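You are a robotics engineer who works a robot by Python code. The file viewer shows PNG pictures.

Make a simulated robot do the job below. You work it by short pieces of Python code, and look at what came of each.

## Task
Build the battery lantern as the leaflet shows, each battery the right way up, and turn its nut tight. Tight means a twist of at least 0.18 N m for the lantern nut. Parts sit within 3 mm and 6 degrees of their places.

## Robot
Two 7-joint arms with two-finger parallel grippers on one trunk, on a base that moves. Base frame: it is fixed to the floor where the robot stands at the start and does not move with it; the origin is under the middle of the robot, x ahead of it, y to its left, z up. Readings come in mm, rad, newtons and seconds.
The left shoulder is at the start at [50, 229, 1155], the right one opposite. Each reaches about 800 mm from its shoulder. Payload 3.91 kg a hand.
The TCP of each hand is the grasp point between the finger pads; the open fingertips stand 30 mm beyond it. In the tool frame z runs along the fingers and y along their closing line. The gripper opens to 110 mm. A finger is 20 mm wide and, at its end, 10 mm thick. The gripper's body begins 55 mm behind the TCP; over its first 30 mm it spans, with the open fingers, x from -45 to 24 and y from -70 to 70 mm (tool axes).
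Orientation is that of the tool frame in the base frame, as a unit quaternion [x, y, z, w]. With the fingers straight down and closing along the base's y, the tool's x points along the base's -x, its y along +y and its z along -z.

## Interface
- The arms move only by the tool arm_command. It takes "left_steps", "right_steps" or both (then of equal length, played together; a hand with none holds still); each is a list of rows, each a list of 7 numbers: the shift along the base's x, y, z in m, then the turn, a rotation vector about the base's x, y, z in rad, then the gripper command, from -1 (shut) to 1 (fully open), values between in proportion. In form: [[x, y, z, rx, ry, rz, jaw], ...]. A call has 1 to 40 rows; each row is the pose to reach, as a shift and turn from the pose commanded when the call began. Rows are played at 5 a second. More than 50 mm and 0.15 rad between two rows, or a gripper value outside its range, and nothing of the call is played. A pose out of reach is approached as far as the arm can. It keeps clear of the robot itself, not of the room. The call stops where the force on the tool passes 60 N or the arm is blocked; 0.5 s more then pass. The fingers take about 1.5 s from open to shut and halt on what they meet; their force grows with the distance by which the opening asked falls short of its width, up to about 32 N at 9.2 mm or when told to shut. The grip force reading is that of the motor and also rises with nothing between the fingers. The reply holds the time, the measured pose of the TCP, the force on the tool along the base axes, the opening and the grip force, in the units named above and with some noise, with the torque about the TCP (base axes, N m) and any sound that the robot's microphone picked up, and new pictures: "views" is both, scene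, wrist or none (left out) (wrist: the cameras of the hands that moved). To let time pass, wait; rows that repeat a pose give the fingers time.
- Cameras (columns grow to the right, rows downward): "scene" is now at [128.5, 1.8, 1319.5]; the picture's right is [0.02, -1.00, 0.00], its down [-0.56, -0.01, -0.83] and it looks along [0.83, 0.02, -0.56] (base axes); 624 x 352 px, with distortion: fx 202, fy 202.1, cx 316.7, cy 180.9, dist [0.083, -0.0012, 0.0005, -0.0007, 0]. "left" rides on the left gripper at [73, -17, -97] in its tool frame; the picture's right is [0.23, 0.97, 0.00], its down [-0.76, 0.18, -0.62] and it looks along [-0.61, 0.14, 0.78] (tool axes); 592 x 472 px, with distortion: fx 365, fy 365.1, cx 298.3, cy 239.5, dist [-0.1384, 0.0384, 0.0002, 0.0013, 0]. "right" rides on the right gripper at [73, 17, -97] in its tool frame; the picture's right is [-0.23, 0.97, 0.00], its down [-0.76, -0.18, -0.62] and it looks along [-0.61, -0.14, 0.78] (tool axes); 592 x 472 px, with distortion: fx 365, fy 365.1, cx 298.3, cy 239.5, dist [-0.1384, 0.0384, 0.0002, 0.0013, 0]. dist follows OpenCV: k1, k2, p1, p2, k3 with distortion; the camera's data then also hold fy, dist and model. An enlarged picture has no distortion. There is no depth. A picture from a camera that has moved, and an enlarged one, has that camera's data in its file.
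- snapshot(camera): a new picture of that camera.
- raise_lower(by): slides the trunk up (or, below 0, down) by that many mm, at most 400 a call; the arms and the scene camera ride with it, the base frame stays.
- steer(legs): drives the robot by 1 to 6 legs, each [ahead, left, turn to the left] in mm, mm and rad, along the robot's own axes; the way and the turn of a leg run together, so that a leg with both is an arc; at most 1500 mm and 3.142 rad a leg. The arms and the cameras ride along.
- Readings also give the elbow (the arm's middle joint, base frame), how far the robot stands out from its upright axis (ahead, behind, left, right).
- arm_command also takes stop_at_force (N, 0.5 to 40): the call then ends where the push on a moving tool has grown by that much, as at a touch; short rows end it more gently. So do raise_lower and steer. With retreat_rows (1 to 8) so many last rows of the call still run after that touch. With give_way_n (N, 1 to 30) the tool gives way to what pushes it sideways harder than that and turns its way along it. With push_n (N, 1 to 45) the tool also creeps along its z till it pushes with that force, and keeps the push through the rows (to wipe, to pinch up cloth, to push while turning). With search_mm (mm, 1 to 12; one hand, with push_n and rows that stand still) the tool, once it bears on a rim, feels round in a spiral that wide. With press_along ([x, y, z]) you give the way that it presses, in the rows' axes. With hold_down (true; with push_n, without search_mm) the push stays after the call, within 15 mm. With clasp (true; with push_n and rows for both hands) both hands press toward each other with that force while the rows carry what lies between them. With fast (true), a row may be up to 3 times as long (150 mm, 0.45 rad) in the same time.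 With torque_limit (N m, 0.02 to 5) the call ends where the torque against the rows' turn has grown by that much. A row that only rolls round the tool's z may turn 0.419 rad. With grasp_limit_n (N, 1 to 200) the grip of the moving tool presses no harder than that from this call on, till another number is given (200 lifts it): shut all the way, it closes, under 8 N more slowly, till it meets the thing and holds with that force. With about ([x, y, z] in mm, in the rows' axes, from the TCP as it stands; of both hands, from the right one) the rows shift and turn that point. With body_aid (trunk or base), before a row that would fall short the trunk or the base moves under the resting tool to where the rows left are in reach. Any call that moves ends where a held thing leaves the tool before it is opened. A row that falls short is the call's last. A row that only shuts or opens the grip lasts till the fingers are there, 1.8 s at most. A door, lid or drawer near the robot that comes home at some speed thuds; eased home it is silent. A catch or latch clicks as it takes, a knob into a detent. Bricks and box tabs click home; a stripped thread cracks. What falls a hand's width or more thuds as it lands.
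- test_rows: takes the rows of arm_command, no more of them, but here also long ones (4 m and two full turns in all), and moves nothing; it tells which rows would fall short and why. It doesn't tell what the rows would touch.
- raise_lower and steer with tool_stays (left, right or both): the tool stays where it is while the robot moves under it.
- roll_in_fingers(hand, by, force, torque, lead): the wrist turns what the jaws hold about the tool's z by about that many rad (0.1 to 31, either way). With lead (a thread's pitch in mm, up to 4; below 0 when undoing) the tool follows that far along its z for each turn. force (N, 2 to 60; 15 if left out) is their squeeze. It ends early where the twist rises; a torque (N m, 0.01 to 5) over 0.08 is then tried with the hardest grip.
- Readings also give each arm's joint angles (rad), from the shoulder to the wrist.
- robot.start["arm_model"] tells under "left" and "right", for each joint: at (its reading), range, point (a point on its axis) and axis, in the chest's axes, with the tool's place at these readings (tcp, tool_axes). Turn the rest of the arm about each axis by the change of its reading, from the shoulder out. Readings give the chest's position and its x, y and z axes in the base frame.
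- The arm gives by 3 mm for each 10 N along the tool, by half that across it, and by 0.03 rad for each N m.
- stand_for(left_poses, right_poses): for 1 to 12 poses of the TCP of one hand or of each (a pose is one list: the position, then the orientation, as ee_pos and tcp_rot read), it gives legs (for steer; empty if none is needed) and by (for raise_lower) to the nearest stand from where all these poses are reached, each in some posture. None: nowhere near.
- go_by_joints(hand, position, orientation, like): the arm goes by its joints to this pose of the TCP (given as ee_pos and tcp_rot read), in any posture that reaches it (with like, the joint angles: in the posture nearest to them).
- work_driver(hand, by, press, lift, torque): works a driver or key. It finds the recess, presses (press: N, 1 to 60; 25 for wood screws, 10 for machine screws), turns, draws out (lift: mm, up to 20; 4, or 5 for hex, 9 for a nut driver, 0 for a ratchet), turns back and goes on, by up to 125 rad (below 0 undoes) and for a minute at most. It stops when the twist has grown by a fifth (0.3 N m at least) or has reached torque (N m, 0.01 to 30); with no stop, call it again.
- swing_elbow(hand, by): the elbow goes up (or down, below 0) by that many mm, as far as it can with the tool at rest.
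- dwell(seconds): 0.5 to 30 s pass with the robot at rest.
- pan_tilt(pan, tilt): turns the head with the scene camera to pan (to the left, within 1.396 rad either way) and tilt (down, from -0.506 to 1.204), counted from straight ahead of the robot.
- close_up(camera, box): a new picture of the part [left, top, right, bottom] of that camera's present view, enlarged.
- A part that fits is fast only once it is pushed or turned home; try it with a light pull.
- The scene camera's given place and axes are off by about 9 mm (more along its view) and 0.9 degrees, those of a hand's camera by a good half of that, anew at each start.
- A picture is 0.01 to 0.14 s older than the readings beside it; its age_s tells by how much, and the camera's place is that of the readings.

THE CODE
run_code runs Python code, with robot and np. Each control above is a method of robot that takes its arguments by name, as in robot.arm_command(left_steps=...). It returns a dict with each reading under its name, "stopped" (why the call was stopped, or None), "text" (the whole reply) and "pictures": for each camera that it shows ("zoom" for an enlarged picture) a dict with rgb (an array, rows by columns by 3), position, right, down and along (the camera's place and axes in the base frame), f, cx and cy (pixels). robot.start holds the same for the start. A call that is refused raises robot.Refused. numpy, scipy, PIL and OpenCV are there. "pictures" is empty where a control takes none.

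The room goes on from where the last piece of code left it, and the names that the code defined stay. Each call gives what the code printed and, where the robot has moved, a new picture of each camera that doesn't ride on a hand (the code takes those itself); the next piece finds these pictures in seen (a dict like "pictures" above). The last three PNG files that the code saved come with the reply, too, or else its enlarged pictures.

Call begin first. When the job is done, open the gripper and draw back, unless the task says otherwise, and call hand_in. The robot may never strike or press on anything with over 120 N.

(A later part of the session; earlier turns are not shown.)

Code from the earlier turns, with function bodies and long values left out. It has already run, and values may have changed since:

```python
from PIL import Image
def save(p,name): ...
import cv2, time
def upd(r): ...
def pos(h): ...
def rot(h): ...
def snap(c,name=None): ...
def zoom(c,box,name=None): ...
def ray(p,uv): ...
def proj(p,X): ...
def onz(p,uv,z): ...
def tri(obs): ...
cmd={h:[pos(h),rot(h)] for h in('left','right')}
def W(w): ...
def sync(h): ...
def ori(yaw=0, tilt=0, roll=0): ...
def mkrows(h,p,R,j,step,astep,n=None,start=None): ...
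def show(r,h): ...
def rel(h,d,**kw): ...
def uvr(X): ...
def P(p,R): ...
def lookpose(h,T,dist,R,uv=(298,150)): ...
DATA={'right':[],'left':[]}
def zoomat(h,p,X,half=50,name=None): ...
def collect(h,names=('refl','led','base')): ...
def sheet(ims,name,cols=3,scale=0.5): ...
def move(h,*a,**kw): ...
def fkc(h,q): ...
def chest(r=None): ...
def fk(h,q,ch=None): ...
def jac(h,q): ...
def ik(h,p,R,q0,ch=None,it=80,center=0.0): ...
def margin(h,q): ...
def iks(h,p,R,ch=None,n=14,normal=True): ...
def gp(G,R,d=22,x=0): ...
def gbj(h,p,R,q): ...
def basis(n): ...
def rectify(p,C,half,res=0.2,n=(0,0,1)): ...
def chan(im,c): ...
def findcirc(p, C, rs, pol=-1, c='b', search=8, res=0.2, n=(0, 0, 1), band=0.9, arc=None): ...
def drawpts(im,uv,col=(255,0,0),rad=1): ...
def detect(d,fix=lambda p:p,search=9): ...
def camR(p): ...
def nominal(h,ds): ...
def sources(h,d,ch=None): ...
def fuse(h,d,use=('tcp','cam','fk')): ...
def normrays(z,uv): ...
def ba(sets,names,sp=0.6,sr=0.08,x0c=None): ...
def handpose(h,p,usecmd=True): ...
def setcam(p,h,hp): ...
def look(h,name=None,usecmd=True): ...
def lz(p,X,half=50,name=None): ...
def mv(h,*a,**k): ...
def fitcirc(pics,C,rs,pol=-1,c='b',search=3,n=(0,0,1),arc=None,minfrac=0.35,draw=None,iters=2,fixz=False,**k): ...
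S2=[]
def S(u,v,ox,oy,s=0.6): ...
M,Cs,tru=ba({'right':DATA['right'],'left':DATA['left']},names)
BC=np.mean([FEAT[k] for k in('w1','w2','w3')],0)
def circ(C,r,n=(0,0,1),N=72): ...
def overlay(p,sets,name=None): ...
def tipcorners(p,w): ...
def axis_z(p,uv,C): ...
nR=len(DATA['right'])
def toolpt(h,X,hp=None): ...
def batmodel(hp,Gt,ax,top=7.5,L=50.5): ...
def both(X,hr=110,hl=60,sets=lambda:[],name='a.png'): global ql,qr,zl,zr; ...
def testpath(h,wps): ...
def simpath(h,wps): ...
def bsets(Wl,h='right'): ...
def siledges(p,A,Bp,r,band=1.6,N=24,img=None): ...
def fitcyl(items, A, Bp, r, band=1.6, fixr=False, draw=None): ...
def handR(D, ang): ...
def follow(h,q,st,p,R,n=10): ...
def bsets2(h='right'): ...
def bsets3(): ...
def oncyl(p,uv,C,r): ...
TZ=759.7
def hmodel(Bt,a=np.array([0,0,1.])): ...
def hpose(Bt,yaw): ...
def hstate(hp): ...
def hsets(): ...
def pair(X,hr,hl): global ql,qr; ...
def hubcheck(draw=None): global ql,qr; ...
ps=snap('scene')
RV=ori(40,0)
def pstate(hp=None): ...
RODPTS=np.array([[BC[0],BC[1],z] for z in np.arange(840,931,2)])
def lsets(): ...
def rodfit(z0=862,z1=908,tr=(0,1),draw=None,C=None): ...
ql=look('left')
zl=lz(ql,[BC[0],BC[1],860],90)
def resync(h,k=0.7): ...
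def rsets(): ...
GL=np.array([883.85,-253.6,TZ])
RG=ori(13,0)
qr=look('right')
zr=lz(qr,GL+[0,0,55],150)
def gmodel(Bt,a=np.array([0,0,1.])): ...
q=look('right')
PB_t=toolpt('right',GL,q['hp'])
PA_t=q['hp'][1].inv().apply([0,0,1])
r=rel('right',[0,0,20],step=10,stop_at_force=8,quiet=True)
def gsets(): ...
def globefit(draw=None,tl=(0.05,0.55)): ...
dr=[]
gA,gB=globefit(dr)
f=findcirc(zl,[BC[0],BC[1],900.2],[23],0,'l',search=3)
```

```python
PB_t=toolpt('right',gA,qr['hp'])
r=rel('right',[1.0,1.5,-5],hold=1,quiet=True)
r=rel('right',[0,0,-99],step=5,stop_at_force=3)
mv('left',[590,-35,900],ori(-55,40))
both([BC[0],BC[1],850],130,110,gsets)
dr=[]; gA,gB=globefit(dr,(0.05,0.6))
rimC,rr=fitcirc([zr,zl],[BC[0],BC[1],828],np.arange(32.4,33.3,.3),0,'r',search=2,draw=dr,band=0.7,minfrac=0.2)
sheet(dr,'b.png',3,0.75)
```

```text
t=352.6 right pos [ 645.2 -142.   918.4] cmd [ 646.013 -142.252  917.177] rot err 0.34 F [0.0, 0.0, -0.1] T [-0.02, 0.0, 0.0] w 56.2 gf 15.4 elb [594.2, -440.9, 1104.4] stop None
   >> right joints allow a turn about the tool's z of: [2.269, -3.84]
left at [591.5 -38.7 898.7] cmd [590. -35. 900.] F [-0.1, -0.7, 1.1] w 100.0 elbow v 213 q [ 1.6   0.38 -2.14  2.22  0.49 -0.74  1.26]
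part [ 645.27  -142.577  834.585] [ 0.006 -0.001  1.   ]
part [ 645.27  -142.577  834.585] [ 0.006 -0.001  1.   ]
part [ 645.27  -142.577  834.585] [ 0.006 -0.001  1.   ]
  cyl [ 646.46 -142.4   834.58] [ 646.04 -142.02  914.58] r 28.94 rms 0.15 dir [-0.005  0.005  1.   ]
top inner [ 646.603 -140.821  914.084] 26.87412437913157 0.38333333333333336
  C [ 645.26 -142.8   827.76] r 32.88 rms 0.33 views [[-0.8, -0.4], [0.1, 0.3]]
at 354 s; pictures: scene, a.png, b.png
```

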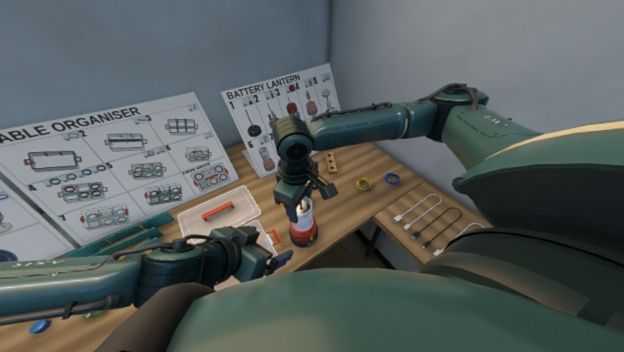

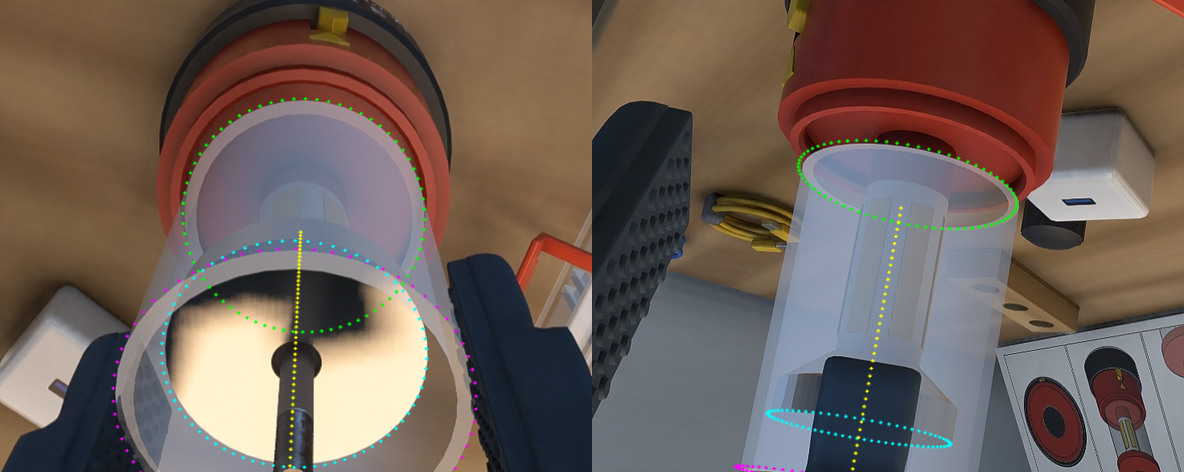

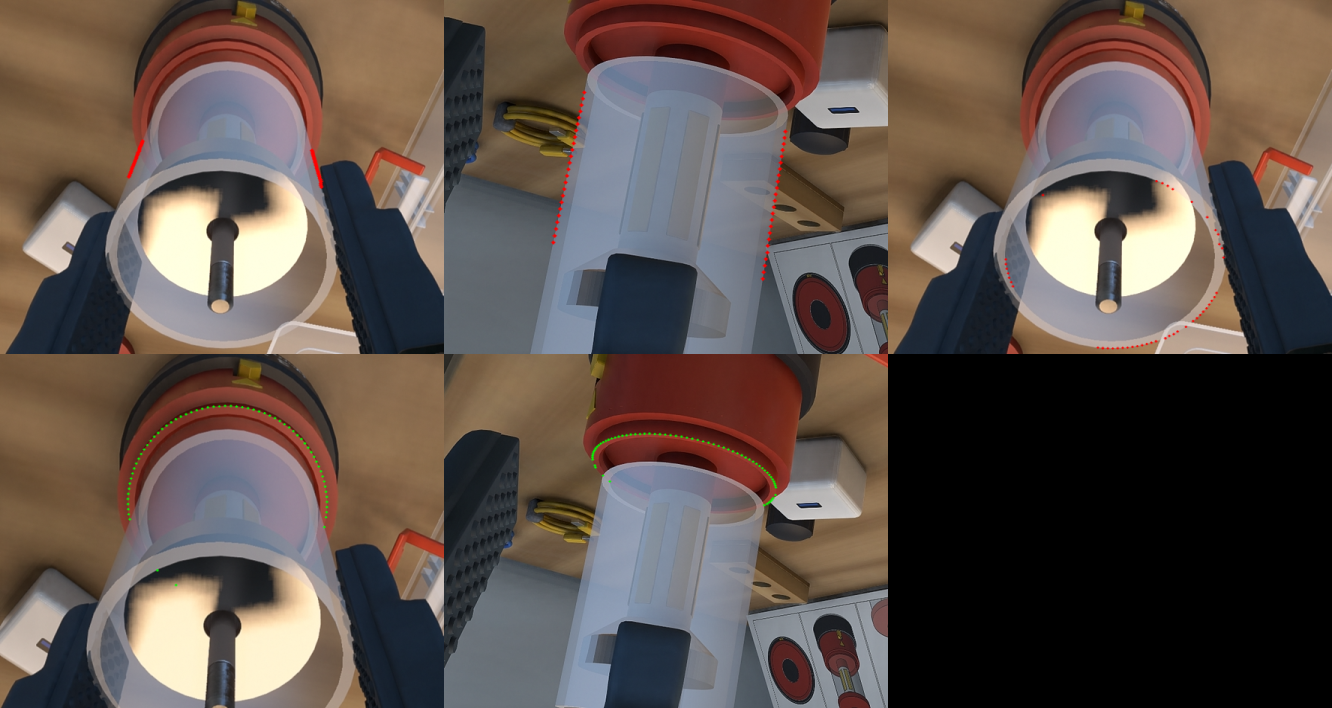

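```python
r=rel('right',[-0.9,-0.3,-2],hold=1,quiet=True)
r=rel('right',[0,0,-14],step=1.5,stop_at_force=3)
both([BC[0],BC[1],840],130,80,gsets)
```

```text
t=356.8 right pos [ 646.5 -143.1  906.7] cmd [ 646.5 -143.1  906.7] rot err 0.0 F [-1.0, 0.3, 0.7] T [0.01, -0.02, 0.0] w 56.2 gf 15.0 elb [595.0, -439.0, 1101.9] stop stopped in row 10 (right hand): the force on the tool changed by as much as was asked; the commanded pose now lies on the row's line, as far along as the tool got
   >> right joints allow a turn about the tool's z of: [2.269, -3.84] | stopped in row 10 (right hand): the force on the tool changed by as much as was asked; the commanded pose now lies on the row's line, as far along as the tool got
part [ 645.023 -143.963  822.652] [0.005 0.001 1.   ]
part [ 645.023 -143.963  822.652] [0.005 0.001 1.   ]
at 357 s; pictures: scene, a.png
```

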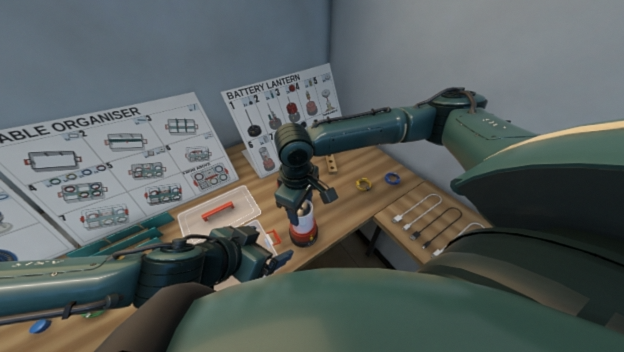

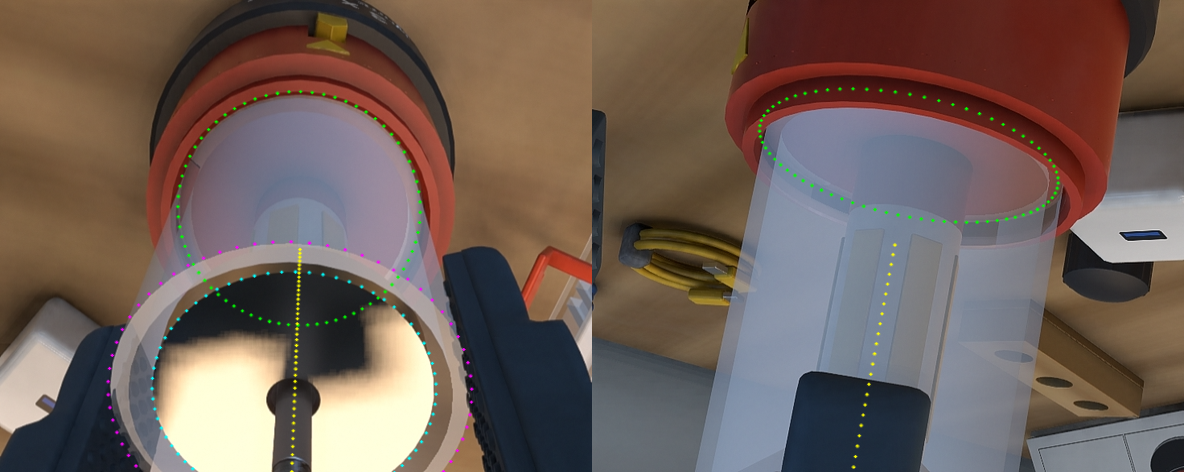

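```python
r=move('right',w=76,hold=2,quiet=True)
mv('right',cmd['right'][0]+[0,0,75],step=20,stop_at_force=8); resync('right')
CP=np.array([859.1,-152.5,784.0])
mv('right',[800,-165,930],ori(13,10),w=46)
mv('right',[810,-170,830],ori(13,30)); q1=look('right'); c1=lz(q1,CP-[0,0,10],110)
mv('right',[CP[0],CP[1],835],RG); resync('right',0.4); q2=look('right'); c2=lz(q2,CP-[0,0,10],110)
dr=[]
cc,cr=fitcirc([c1,c2,S2[0]['cap']],CP,np.arange(11,13.5,.3),-1,'r',search=2.5,draw=dr)
def cmodel(T,a=np.array([0,0,1.])): return [circ(T,cr,a),circ(T-10*a,cr,a),circ(T-18*a,32,a),circ(T-24*a,26,a)]
sheet([overlay(c1,cmodel(cc)),overlay(c2,cmodel(cc))],'a.png',2,1)
```

```text
right at [ 643.  -145.4  979. ] cmd [ 646.5 -143.1  981.7] F [-0.3, -0.1, 0.2] w 75.4 elbow v -549 q [ 1.33  0.8  -1.34  2.16  1.46 -1.71  0.8 ]
resync right [-2.957 -1.747 -2.155] [ 0.057  0.038 -0.028]
right at [ 799.8 -163.9  932.3] cmd [ 800. -165.  930.] F [0.1, 0.6, -0.5] w 45.5 elbow v -533 q [ 1.26  0.74 -1.35  1.67  1.22 -1.48  0.84]
right at [ 810.9 -169.   830.1] cmd [ 810. -170.  830.] F [-0.4, 0.0, -0.2] w 45.5 elbow v -547 q [ 1.03  0.8  -1.47  1.75  0.68 -1.06  1.06]
right at [ 858.5 -151.   834.1] cmd [ 859.1 -152.5  835. ] F [-0.8, 0.7, -0.7] w 45.5 elbow v -456 q [ 1.2   0.44 -1.41  1.04  1.28 -1.4   0.52]
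resync right [-0.045  0.407 -0.185] [-0.155 -0.047  0.312]
  C [ 859.78 -151.95  785.78] r 12.99 rms 0.37 views [[0.2, 0.3], [-0.2, 0.0], [-0.2, -1.1]]
at 366 s; pictures: scene, a.png
```

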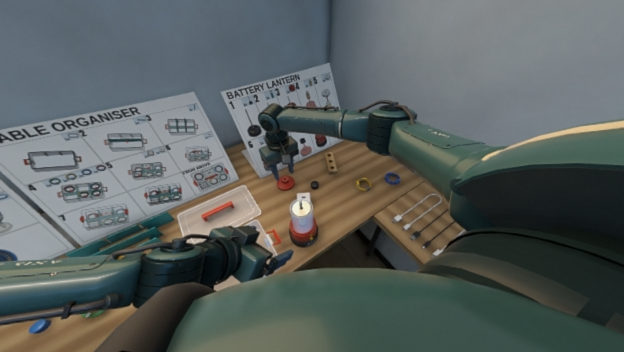

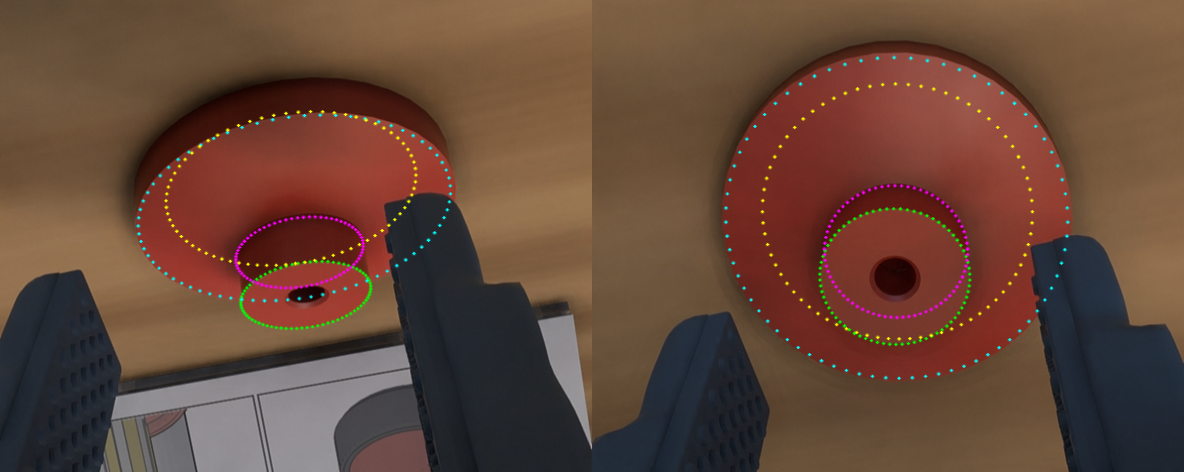

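```python
r=mv('right',[cc[0],cc[1],807.5],RG,step=7,stop_at_force=4)
assert not r['stopped']
r=move('right',w=0,hold=1,grasp_limit_n=25)
q=look('right'); z=lz(q,cc,70); f=findcirc(z,cc,[13.0],-1,'r',search=2.5); print(f['C'],f['r'],f['frac'])
PB_t=toolpt('right',[f['C'][0],f['C'][1],TZ],q['hp']); PA_t=q['hp'][1].inv().apply([0,0,1]); print(PB_t,PA_t)
r=rel('right',[0,0,20],step=10,stop_at_force=8,quiet=True)
mv('right',[800,-160,990],RV)
mv('left',[590,-35,950],ori(-55,45))
mv('right',[BC[0],BC[1],938+PB_t[2]],RV,step=20)
def csets():
    Bt,a=pstate(); return [circ(Bt,32.7,a),circ(Bt+26*a,13,a),circ([BC[0],BC[1],902.5],29),RODPTS]
both([BC[0],BC[1],935],170,100,csets)
```

```text
right at [ 861.2 -151.9  806.8] cmd [ 859.776 -151.951  807.5  ] F [0.3, 0.6, -0.8] w 45.5 elbow v -446 q [ 1.16  0.4  -1.41  0.96  1.26 -1.35  0.49]
t=369.0 right pos [ 861.2 -151.9  807. ] cmd [ 859.776 -151.951  807.5  ] rot err 0.41 F [-0.2, -0.4, 0.4] T [0.02, -0.02, 0.0] w 24.4 gf 23.2 elb [628.7, -329.8, 1068.0] stop None
   >> right joints allow a turn about the tool's z of: [2.618, -3.491]
[ 859.398 -152.879  785.78 ] 12.8855550979624 0.475
[ 1.411  0.383 47.374] [-0.001 -0.005 -1.   ]
right at [ 798.6 -158.9  990.9] cmd [ 800. -160.  990.] F [-0.6, -0.5, -0.4] w 24.4 elbow v -515 q [ 1.41  0.66 -1.35  1.54  1.44 -1.69  0.31]
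left at [591.  -37.7 949.5] cmd [590. -35. 950.] F [0.6, 0.2, 0.5] w 100.0 elbow v 236 q [ 1.67  0.46 -2.06  2.32  0.52 -0.74  1.26]
right at [ 646.8 -144.   986. ] cmd [ 644.813 -143.552  985.374] F [-0.9, 0.0, -1.5] w 24.4 elbow v -548 q [ 1.33  0.79 -1.34  2.15  1.46 -1.71  0.79]
part [ 645.536 -144.027  938.819] [ 0.002 -0.005  1.   ]
part [ 645.536 -144.027  938.819] [ 0.002 -0.005  1.   ]
at 375 s; pictures: scene, a.png
```

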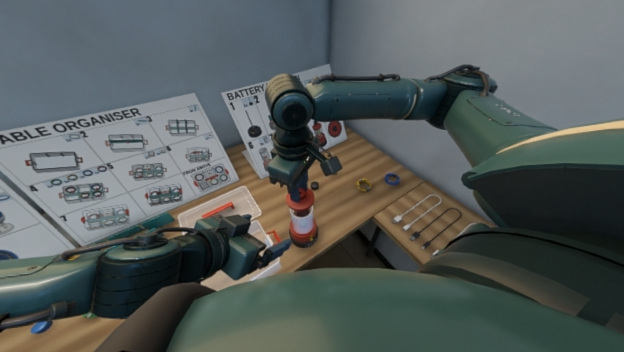

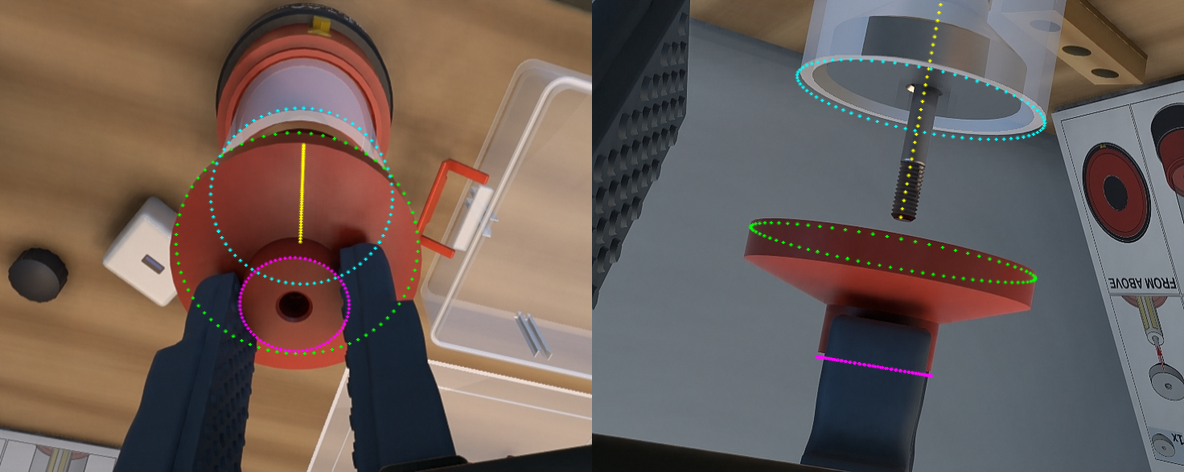

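```python
def lat(p,X):
    v=np.array([BC[0],BC[1]])-p['position'][:2]; v/=np.linalg.norm(v); w=np.array([-v[1],v[0]]); return w,(np.array(X[:2])-BC[:2])@w
def capcheck(draw=None):
    Bt,a=pstate()
    h1=lz(qr,Bt+26*a,50); f=findcirc(h1,Bt+26*a,np.arange(3.3,4.6,.2),1,'r',search=2,band=0.4); wr,pr_=lat(qr,f['C']); 
    if draw is not None: draw.append(drawpts(h1['rgb'].copy(),f['uv']))
    h2=lz(qr,[BC[0],BC[1],823],100); f=findcirc(h2,[BC[0],BC[1],827.8],[32.8],0,'r',search=2,arc=(140,300),band=0.6); _,tr_=lat(qr,f['C'])
    if draw is not None: draw.append(drawpts(h2['rgb'].copy(),f['uv']))
    l1=lz(ql,Bt+5*a,75); A_,B_,_=fitcyl([(l1,0.1,0.9)],Bt+0.5*a,Bt+7*a,32.8,band=1.5,draw=draw,fixr=False); wl,pl_=lat(ql,(A_+B_)/2)
    l2=lz(ql,[BC[0],BC[1],915],50); A_,B_,_=fitcyl([(l2,0,1)],[BC[0],BC[1],903],[BC[0],BC[1],916],3,band=1.8,draw=draw); _,tl_=lat(ql,(A_+B_)/2)
    d=np.linalg.solve(np.array([wr,wl]),[tr_-pr_,tl_-pl_]); print('right',pr_,tr_,'left',pl_,tl_,'d',d); return d
dr=[]; d=capcheck(dr); sheet(dr,'a.png',2,0.8)
```

```text
part [ 645.536 -144.027  938.819] [ 0.002 -0.005  1.   ]
  cyl [ 645.35 -143.74  939.32] [ 645.45 -143.93  945.82] r 32.79 rms 0.02 dir [ 0.016 -0.029  0.999]
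  cyl [ 643.43 -140.72  903.  ] [ 645.68 -143.85  916.  ] r 2.89 rms 0.04 dir [ 0.166 -0.231  0.959]
right -0.8371173168295061 -0.053013553151658906 left 0.3112762875752413 0.537518955470248 d [-0.26   0.743]
at 375 s; pictures: a.png
```

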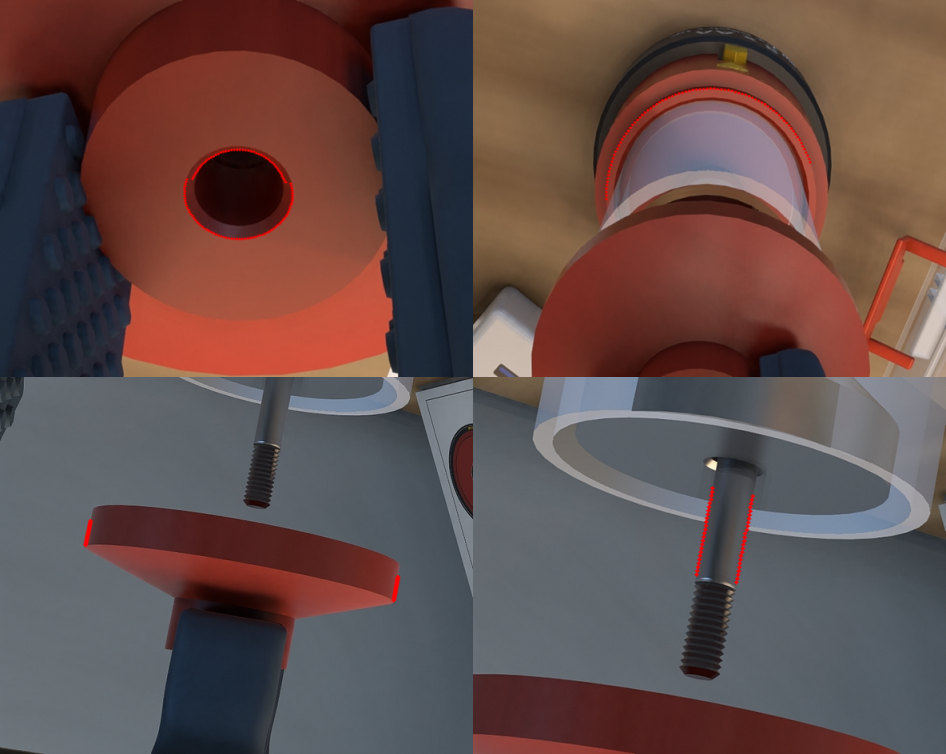

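```python
zt=lz(ql,[BC[0],BC[1],924],25); save(zt,'b.png'); print(zt['f'],np.linalg.norm(zt['position']-[BC[0],BC[1],924]))
r=rel('right',[d[0],d[1],-5],hold=1,quiet=True)
r=rel('right',[0,0,-26],step=2,stop_at_force=3)
if not r['stopped']: r=rel('right',[0,0,-18],step=1.5,stop_at_force=3)
both([BC[0],BC[1],910],150,100,csets)
```

```text
4281.9 244.7156679810788
t=378.5 right pos [ 646.3 -142.5  954.3] cmd [ 644.553 -142.809  954.374] rot err 0.21 F [0.2, 0.0, 0.2] T [-0.02, 0.01, 0.02] w 24.4 gf 23.1 elb [598.3, -438.0, 1123.6] stop None
   >> right joints allow a turn about the tool's z of: [2.269, -3.665]
t=380.8 right pos [ 645.9 -142.1  944.2] cmd [ 645.9 -142.1  944.2] rot err 0.0 F [0.8, 0.5, 1.3] T [0.03, -0.03, -0.02] w 24.4 gf 23.2 elb [596.7, -437.9, 1121.1] stop stopped in row 9 (right hand): the force on the tool changed by as much as was asked; the commanded pose now lies on the row's line, as far along as the tool got
   >> right joints allow a turn about the tool's z of: [2.269, -3.665] | stopped in row 9 (right hand): the force on the tool changed by as much as was asked; the commanded pose now lies on the row's line, as far along as the tool got
part [ 644.551 -142.55   896.415] [ 0.002 -0.005  1.   ]
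part [ 644.551 -142.55   896.415] [ 0.002 -0.005  1.   ]
at 381 s; pictures: scene, b.png, a.png
```

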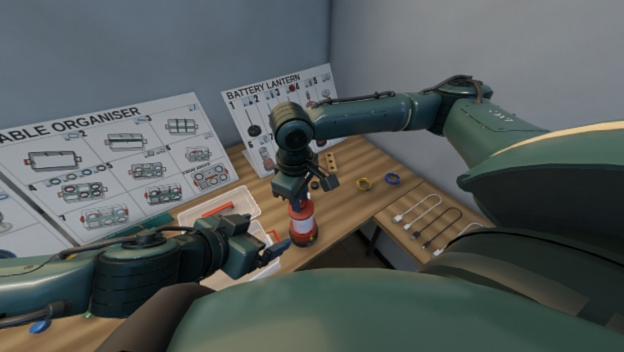

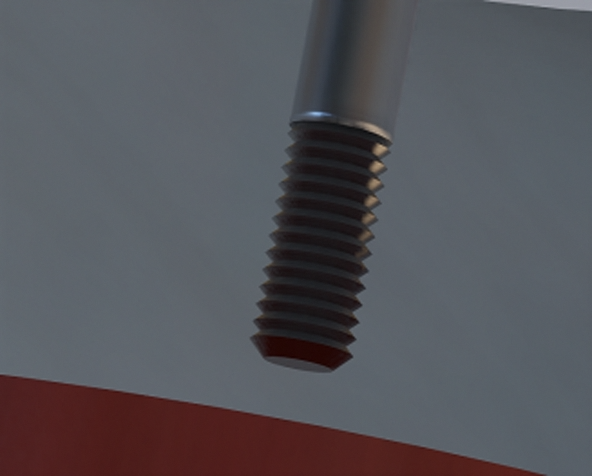

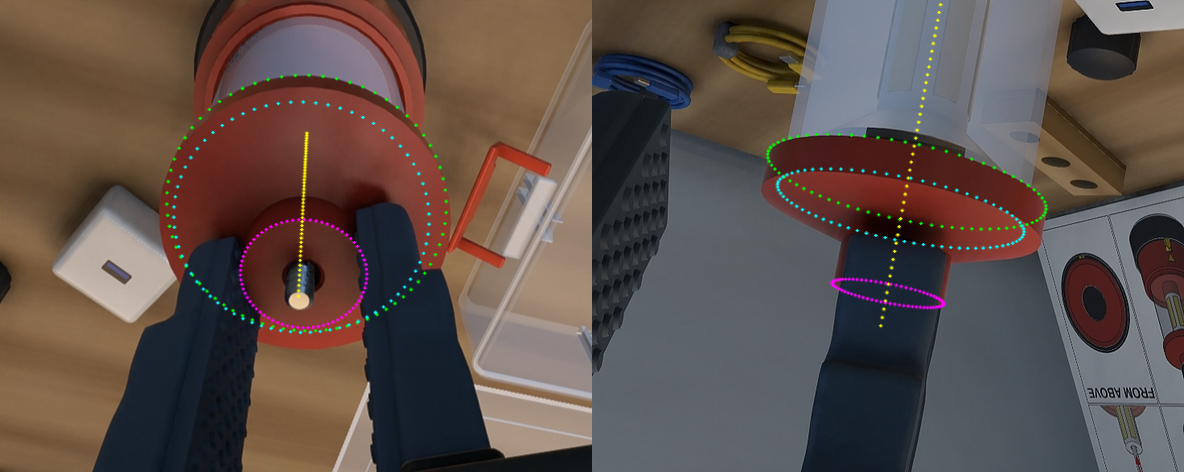

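```python
r=move('right',w=46,hold=2,quiet=True)
mv('right',cmd['right'][0]+[0,0,40],step=15,stop_at_force=8); resync('right')
both([BC[0],BC[1],915],80,80)
X,e=tri([(zr,proj(zr,[BC[0],BC[1],931])[0])]*1+[(zl,proj(zl,[BC[0],BC[1],931])[0])])
dr=[]
hubC,_=fitcirc([zr],[BC[0],BC[1],922.4],[13.0],-1,'r',search=2.5,fixz=True,draw=dr)
f=findcirc(lz(qr,[BC[0],BC[1],931],50),[BC[0],BC[1],931],np.arange(1.6,2.6,.2),-1,'l',search=2,band=0.4); print('tip',f['C'],f['r'])
NU=np.array([805.0,-244.4,775.7])
mv('right',[770,-230,960],RV)
mv('right',[NU[0],NU[1],NU[2]+45],RV); resync('right',0.4)
q=look('right'); z=lz(q,NU,70); f=findcirc(z,NU,[14.5],0,'l',search=3); print('nut',f['C'],f['r'])
overlay(z,[circ(NU,14.7),circ([NU[0],NU[1],TZ],15)],'b.png');
```

```text
right at [ 644.3 -142.2  985. ] cmd [ 645.9 -142.1  984.2] F [-0.4, 0.0, 0.2] w 45.6 elbow v -548 q [ 1.35  0.79 -1.35  2.16  1.47 -1.71  0.8 ]
resync right [-0.772  0.174  0.964] [ 0.002 -0.082 -0.037]
  C [ 645.02 -142.83  922.4 ] r 12.89 rms 0.02 views [[0.0, 0.0]]
tip [ 645.604 -143.244  931.   ] 1.977018453425655
right at [ 769.6 -230.5  961.9] cmd [ 770. -230.  960.] F [0.4, -0.1, -0.4] w 45.6 elbow v -568 q [ 1.32  0.9  -1.33  1.73  1.42 -1.63  0.26]
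right at [ 805.2 -244.6  819.8] cmd [ 805.  -244.4  820.7] F [-1.4, 0.1, 0.1] w 45.6 elbow v -543 q [ 1.11  0.78 -1.42  1.4   1.28 -1.35  0.09]
resync right [-0.004 -0.487 -1.235] [-0.313  0.147  0.121]
nut [ 804.597 -243.757  775.7  ] 14.785222743400972
at 388 s; pictures: scene, a.png, b.png
```

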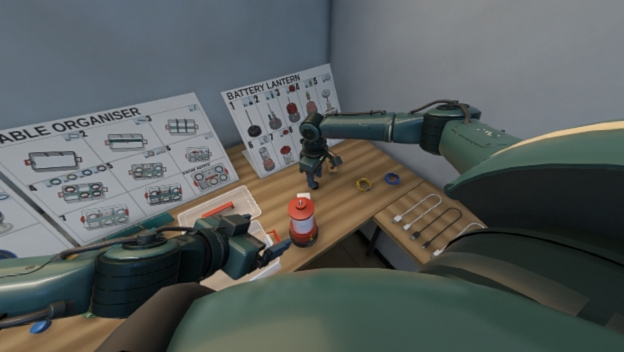

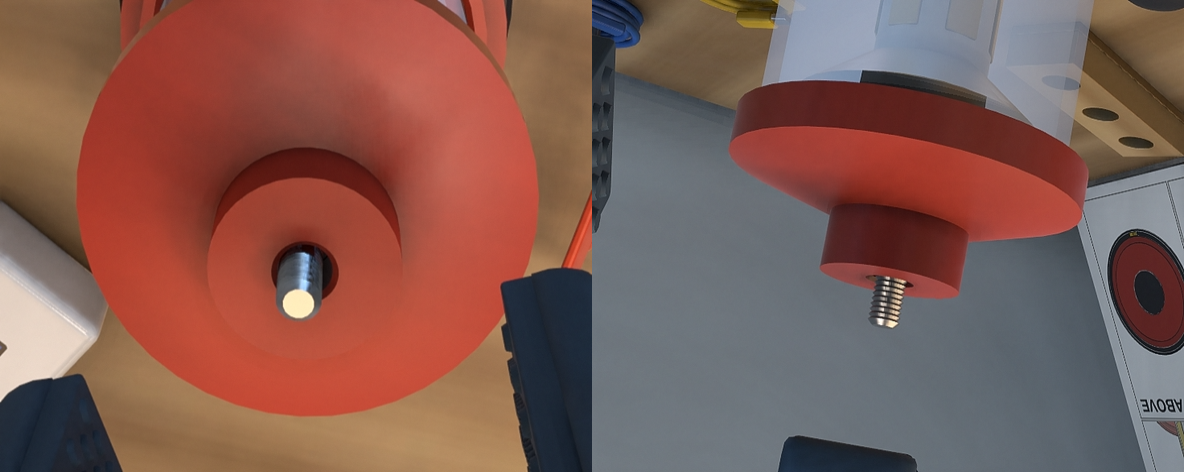

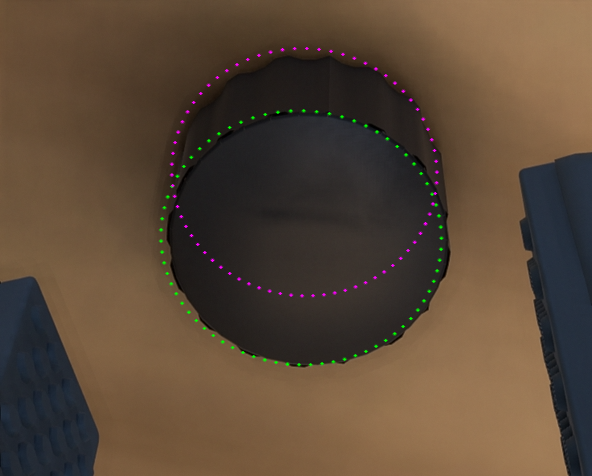

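```python
r=mv('right',[804.8,-244.0,NU[2]+18.5],RV,step=7,stop_at_force=4)
assert not r['stopped']
r=move('right',w=0,hold=1,grasp_limit_n=20)
q=look('right'); z=lz(q,NU,70); f=findcirc(z,NU,[14.5],0,'l',search=3); print('nut',f['C'],f['r'],f['frac'])
PB_t=toolpt('right',[f['C'][0],f['C'][1],TZ],q['hp']); PA_t=q['hp'][1].inv().apply([0,0,1]); print(PB_t,PA_t)
mv('right',[780,-230,985],RV)
ims=[]
for i,zz in((0,TZ),(4,TZ),(0,815),(4,815)):
    pp=setcam(DATA['left'][i]['full'],'left',tru[nR+i]); im,s=rectify(pp,[630,-100,zz],120,0.5)
    im=np.ascontiguousarray(im[::-1]); 
    for k in range(-100,101,20):
        c=int((k+120)*2); cv2.line(im,(c,0),(c,480),(0,255,0),1 if k else 2); cv2.line(im,(0,c),(480,c),(0,255,0),1 if k else 2)
    ims.append(im)
Image.fromarray(np.vstack([np.hstack(ims[:2]),np.hstack(ims[2:])])).save('a.png')
```

```text
right at [ 803.8 -243.6  794.3] cmd [ 804.8 -244.   794.2] F [0.2, -0.1, -0.3] w 45.6 elbow v -541 q [ 1.1   0.75 -1.47  1.36  1.27 -1.29  0.08]
t=390.6 right pos [ 803.7 -243.4  794.3] cmd [ 804.8 -244.   794.2] rot err 0.4 F [-0.1, 0.6, 0.2] T [-0.01, 0.03, -0.01] w 28.9 gf 16.9 elb [587.9, -435.2, 1074.3] stop None
   >> right joints allow a turn about the tool's z of: [2.967, -3.142]
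nut [ 804.332 -243.63   775.7  ] 14.53402633797848 0.5583333333333333
[-0.258  0.043 34.031] [ 0.005 -0.002 -1.   ]
right at [ 780.9 -229.8  984.6] cmd [ 780. -230.  985.] F [0.0, 0.4, -0.6] w 28.9 elbow v -566 q [ 1.37  0.87 -1.33  1.68  1.45 -1.68  0.24]
at 393 s; pictures: scene, a.png
```

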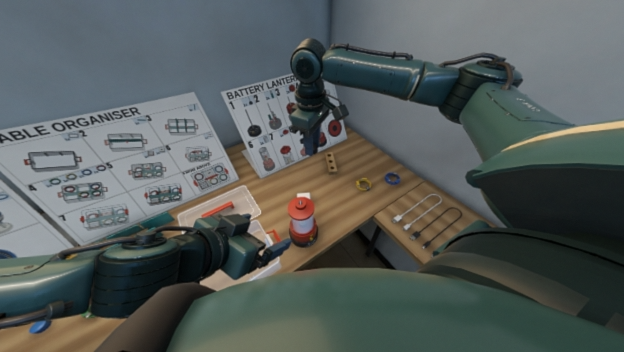

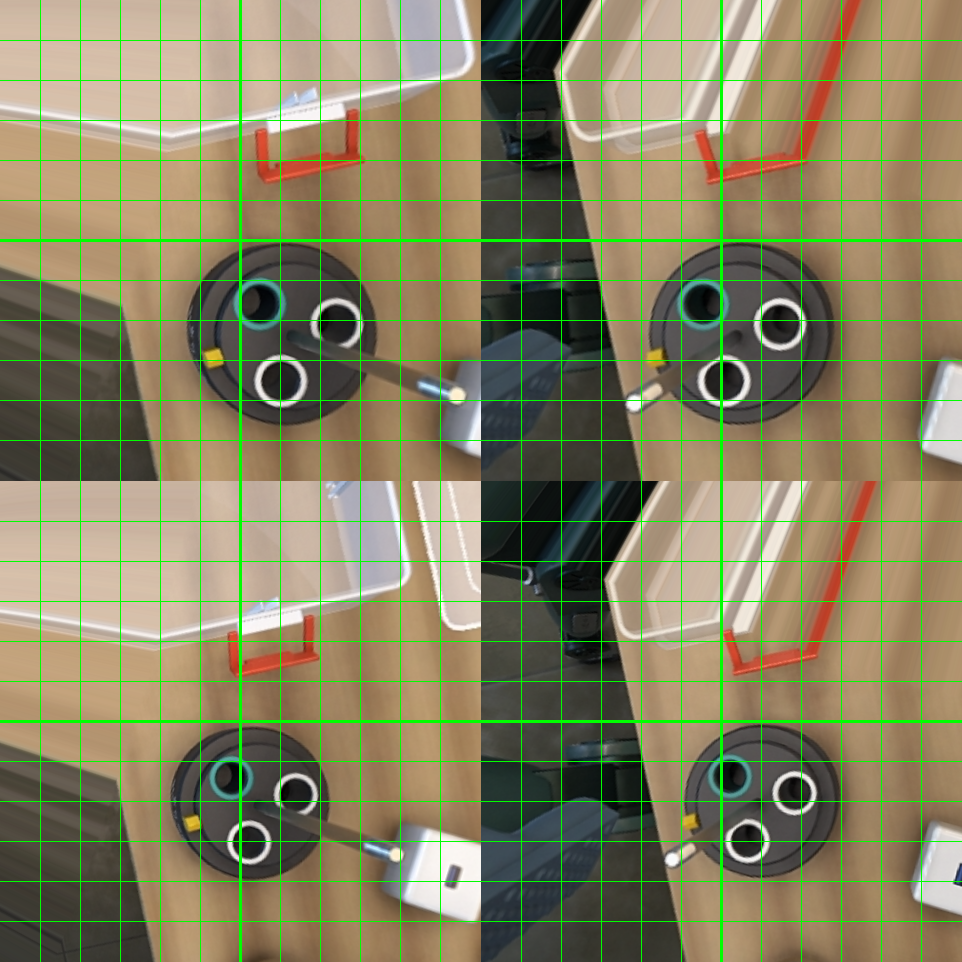

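```python
for yaw,tl in [(8,65),(0,65),(8,72),(-5,62)]:
    R=ori(yaw,tl); G=np.array([BC[0],BC[1],776.]); p=gp(G,R,18); back=R.apply([0,0,-1]); back[2]=0; back/=np.linalg.norm(back)
    wl=[(np.array([560,-70,880.]),ori(-30,40)),(p+back*55+[0,0,45],R),(p+back*55,R),(p,R)]
    print(yaw,tl,p); simpath('left',wl); testpath('left',wl)
```

```text
8 65 [ 628.658 -145.822  783.607]
  q [ 1.22  0.2  -1.94  2.22  0.33 -1.39  1.55] e 0.0 m 0.29 elb [ 552.  272. 1071.] wrist [ 454.   -9. 1026.]
  q [ 0.68 -0.27 -1.95  1.51 -0.35 -1.89  1.83] e 0.0 m 0.11 elb [468. 113. 951.] wrist [ 404. -178.  909.]
  q [ 0.43 -0.21 -1.8   1.36 -0.64 -1.7   1.74] e 0.0 m 0.19 elb [408. 119. 910.] wrist [ 404. -178.  864.]
  q [ 0.39 -0.2  -1.59  1.29 -0.74 -1.51  1.63] e 0.0 m 0.20 elb [400. 122. 906.] wrist [ 458. -170.  864.]
7 left hand would fall short: row 4, 5, 6 (row 4: the arm would meet the robot's body; short by 3.0 mm and 0.017 rad; another posture of the arm reaches the last pose; with body_aid the robot looks for a place from which the rows are in reach)
0 65 [ 628.499 -143.552  783.607]
  q [ 1.22  0.2  -1.94  2.22  0.33 -1.39  1.55] e 0.0 m 0.29 elb [ 552.  272. 1071.] wrist [ 454.   -9. 1026.]
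  q [ 0.72 -0.17 -1.97  1.64 -0.37 -1.8   1.79] e 0.0 m 0.20 elb [478. 144. 951.] wrist [ 401. -144.  909.]
  q [ 0.48 -0.11 -1.83  1.49 -0.63 -1.61  1.7 ] e 0.0 m 0.29 elb [419. 153. 910.] wrist [ 401. -144.  864.]
  q [ 0.44 -0.11 -1.63  1.4  -0.7  -1.42  1.59] e 0.0 m 0.29 elb [410. 150. 905.] wrist [ 456. -144.  864.]
7 left hand would fall short: row 5, 6 (row 5: the arm would meet the robot's body; short by 27.0 mm and 0.209 rad; another posture of the arm reaches the last pose; with body_aid the robot looks for a place from which the rows are in reach)
8 72 [ 627.86  -145.934  781.562]
  q [ 1.22  0.2  -1.94  2.22  0.33 -1.39  1.55] e 0.0 m 0.29 elb [ 552.  272. 1071.] wrist [ 454.   -9. 1026.]
  q [ 0.63 -0.27 -1.99  1.44 -0.5  -1.89  1.84] e 0.0 m 0.11 elb [456. 110. 942.] wrist [ 394. -179.  885.]
  q [ 0.37 -0.22 -1.79  1.28 -0.82 -1.67  1.77] e 0.0 m 0.18 elb [392. 115. 904.] wrist [ 394. -179.  840.]
  q [ 0.34 -0.21 -1.58  1.21 -0.92 -1.48  1.69] e 0.0 m 0.19 elb [386. 116. 901.] wrist [ 449. -171.  840.]
7 left hand would fall short: row 4, 5, 6, 7 (row 4: the arm would meet the robot's body; short by 13.0 mm and 0.122 rad; another posture of the arm reaches the last pose; with body_aid the robot looks for a place from which the rows are in reach)
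-5 62 [ 628.98  -142.166  784.45 ]
  q [ 1.22  0.2  -1.94  2.22  0.33 -1.39  1.55] e 0.0 m 0.29 elb [ 552.  272. 1071.] wrist [ 454.   -9. 1026.]
  q [ 0.77 -0.11 -1.97  1.73 -0.32 -1.74  1.75] e 0.0 m 0.27 elb [488. 164. 958.] wrist [ 407. -123.  919.]
  q [ 0.54 -0.05 -1.85  1.59 -0.55 -1.56  1.66] e 0.0 m 0.35 elb [433. 174. 916.] wrist [ 407. -123.  874.]
  q [ 0.5  -0.06 -1.66  1.48 -0.59 -1.38  1.55] e 0.0 m 0.34 elb [424. 168. 911.] wrist [ 462. -128.  874.]
6 left hand would fall short: row 4, 5 (row 4: the arm would meet the robot's body; short by 12.0 mm and 0.087 rad; another posture of the arm reaches the last pose; with body_aid the robot looks for a place from which the rows are in reach)
at 393 s; pictures: scene
```

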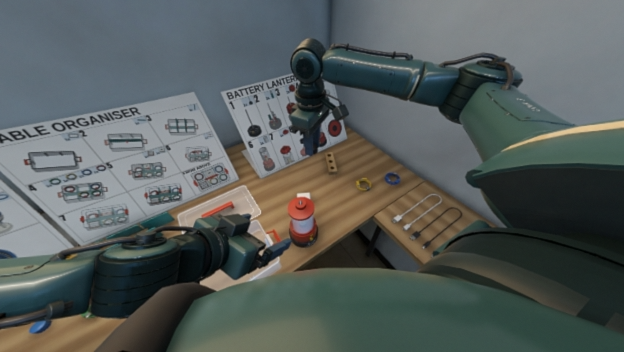

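```python
r=upd(robot.steer(legs=[[-75,0,0]])); print(r['robot x, y, heading'],r['stopped']); sync('left'); sync('right'); resync('left',1); resync('right',1)
RH2=ori(5,65); GHo=np.array([BC[0],BC[1],776.]); pH=gp(GHo,RH2,18); back=RH2.apply([0,0,-1]); back[2]=0; back/=np.linalg.norm(back)
wl=[(np.array([540,-70,880.]),ori(-30,40)),(pH+back*62+[0,0,45],RH2),(pH+back*62,RH2),(pH,RH2)]
testpath('left',wl)
mv('left',[585,-35,950],ori(-55,45))
mv('right',[BC[0],BC[1],937+PB_t[2]],RV,step=20)
def nsets():
    Bt,a=pstate(); return [circ(Bt,15,a),circ(Bt+16*a,14.7,a),circ([BC[0],BC[1],922.4],13),RODPTS]
both([BC[0],BC[1],935],90,55,nsets)
```

```text
[189.4, -59.5, 0.154] None
resync left [0.369 0.413 0.007] [ 0.018  0.02  -0.016]
resync right [ 0.231 -0.567  0.293] [ 0.019 -0.002 -0.024]
7 every row is in reach
left at [586.8 -36.8 948.8] cmd [585. -35. 950.] F [-0.3, -0.2, 0.1] w 100.0 elbow v 239 q [ 1.76  0.45 -2.13  2.09  0.66 -0.49  1.13]
right at [ 645.  -143.7  971.5] cmd [ 644.813 -143.552  971.031] F [0.2, 0.5, -0.3] w 28.9 elbow v -521 q [ 1.32  0.7  -1.34  1.86  1.4  -1.69  0.58]
part [ 645.567 -144.     936.942] [-0.005 -0.003  1.   ]
part [ 645.567 -144.     936.942] [-0.005 -0.003  1.   ]
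at 397 s; pictures: scene, a.png
```

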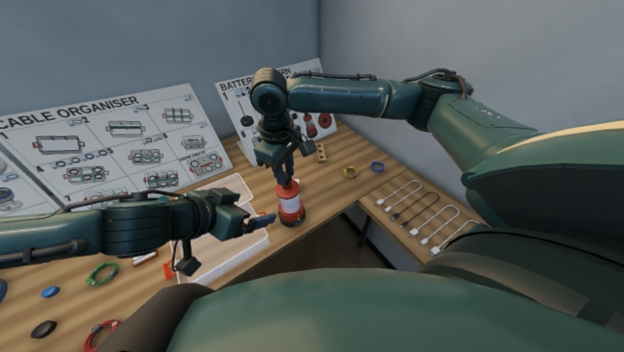

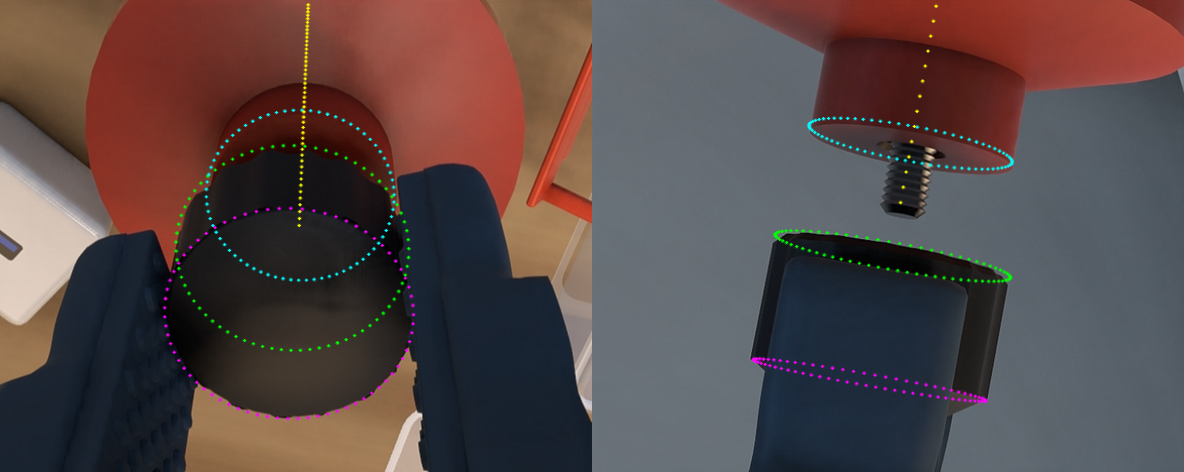

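```python
def nutcheck(draw=None):
    Bt,a=pstate()
    h1=lz(qr,Bt+14*a,65); f=findcirc(h1,Bt+16*a,[14.3,14.6,14.9],0,'l',search=2,band=0.6); wr,pr_=lat(qr,f['C']); 
    if draw is not None: draw.append(drawpts(h1['rgb'].copy(),f['uv']))
    h2=lz(qr,[BC[0],BC[1],823],100); f=findcirc(h2,[BC[0],BC[1],823.5],[36.8],0,'red',search=2,arc=(150,290),band=0.7); _,tr_=lat(qr,f['C'])
    if draw is not None: draw.append(drawpts(h2['rgb'].copy(),f['uv']))
    h3=lz(qr,[BC[0],BC[1],904],100); f=findcirc(h3,[BC[0],BC[1],904],[32.8],0,'red',search=2,arc=(120,320),band=0.7); _,tc_=lat(qr,f['C'])
    if draw is not None: draw.append(drawpts(h3['rgb'].copy(),f['uv']))
    l1=lz(ql,Bt+2*a,45); A_,B_,_=fitcyl([(l1,0.1,0.9)],Bt+1*a,Bt+15*a,14.9,band=1.5,draw=draw); wl,pl_=lat(ql,(A_+B_)/2); print('nut tilt',lat(ql,B_)[1]-lat(ql,A_)[1])
    A_,B_,_=fitcyl([(l1,0,1)],[BC[0],BC[1],925],[BC[0],BC[1],930],2.7,band=1.6,draw=draw); _,tl_=lat(ql,(A_+B_)/2)
    print('right: nut',pr_,'model',lat(qr,Bt)[1],'housing',tr_,'cap',tc_,' left: nut',pl_,'rod',tl_); return wr,wl,pr_,tr_,tc_,pl_,tl_
dr=[]; o=nutcheck(dr); sheet(dr,'a.png',3,0.75)
```

```text
part [ 645.567 -144.     936.942] [-0.005 -0.003  1.   ]
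  cyl [ 645.22 -143.71  937.94] [ 645.36 -144.07  951.94] r 14.94 rms 0.02 dir [ 0.01  -0.025  1.   ]
nut tilt -0.09557466267987408
  cyl [ 640.97 -138.41  925.  ] [ 635.99 -131.61  930.  ] r 2.18 rms 0.10 dir [-0.508  0.694  0.51 ]
right: nut -0.7122040817749788 model -0.715963102553609 housing -0.08230151225122775 cap 0.4325976380170603  left: nut 0.18230524115196214 rod 0.00638911126789533
at 397 s; pictures: a.png
```

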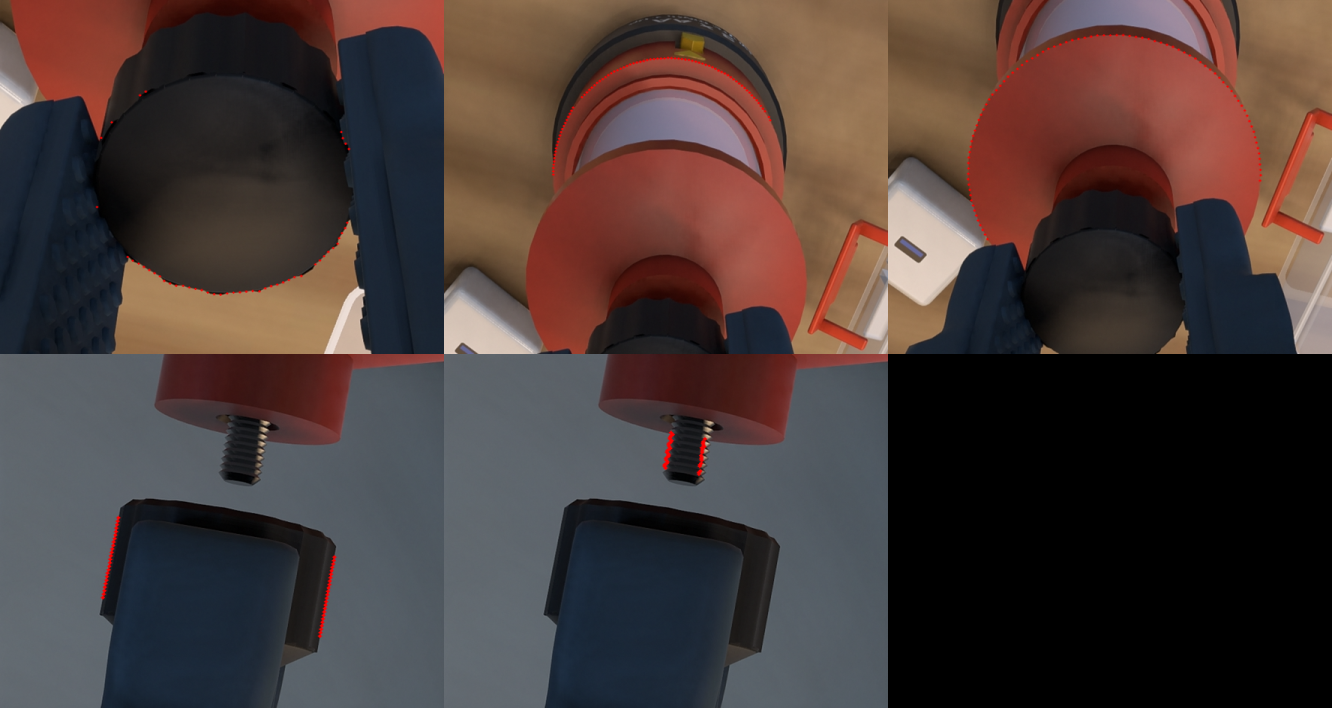

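```python
r=rel('right',[-0.07,0.56,-2],hold=1,quiet=True)
r=rel('right',[0,0,-10],step=1,stop_at_force=2.5)
both([BC[0],BC[1],930],90,45,nsets)
```

```text
t=399.6 right pos [ 644.9 -142.9  960.3] cmd [ 644.9 -142.9  960.3] rot err 0.0 F [0.6, -0.6, 0.9] T [-0.03, 0.01, -0.03] w 28.9 gf 17.0 elb [539.4, -424.7, 1122.0] stop stopped in row 9 (right hand): the force on the tool changed by as much as was asked; the commanded pose now lies on the row's line, as far along as the tool got
   >> right joints allow a turn about the tool's z of: [2.443, -3.491] | stopped in row 9 (right hand): the force on the tool changed by as much as was asked; the commanded pose now lies on the row's line, as far along as the tool got
part [ 645.391 -142.93   926.273] [-0.005 -0.003  1.   ]
part [ 645.391 -142.93   926.273] [-0.005 -0.003  1.   ]
at 400 s; pictures: scene, a.png
```

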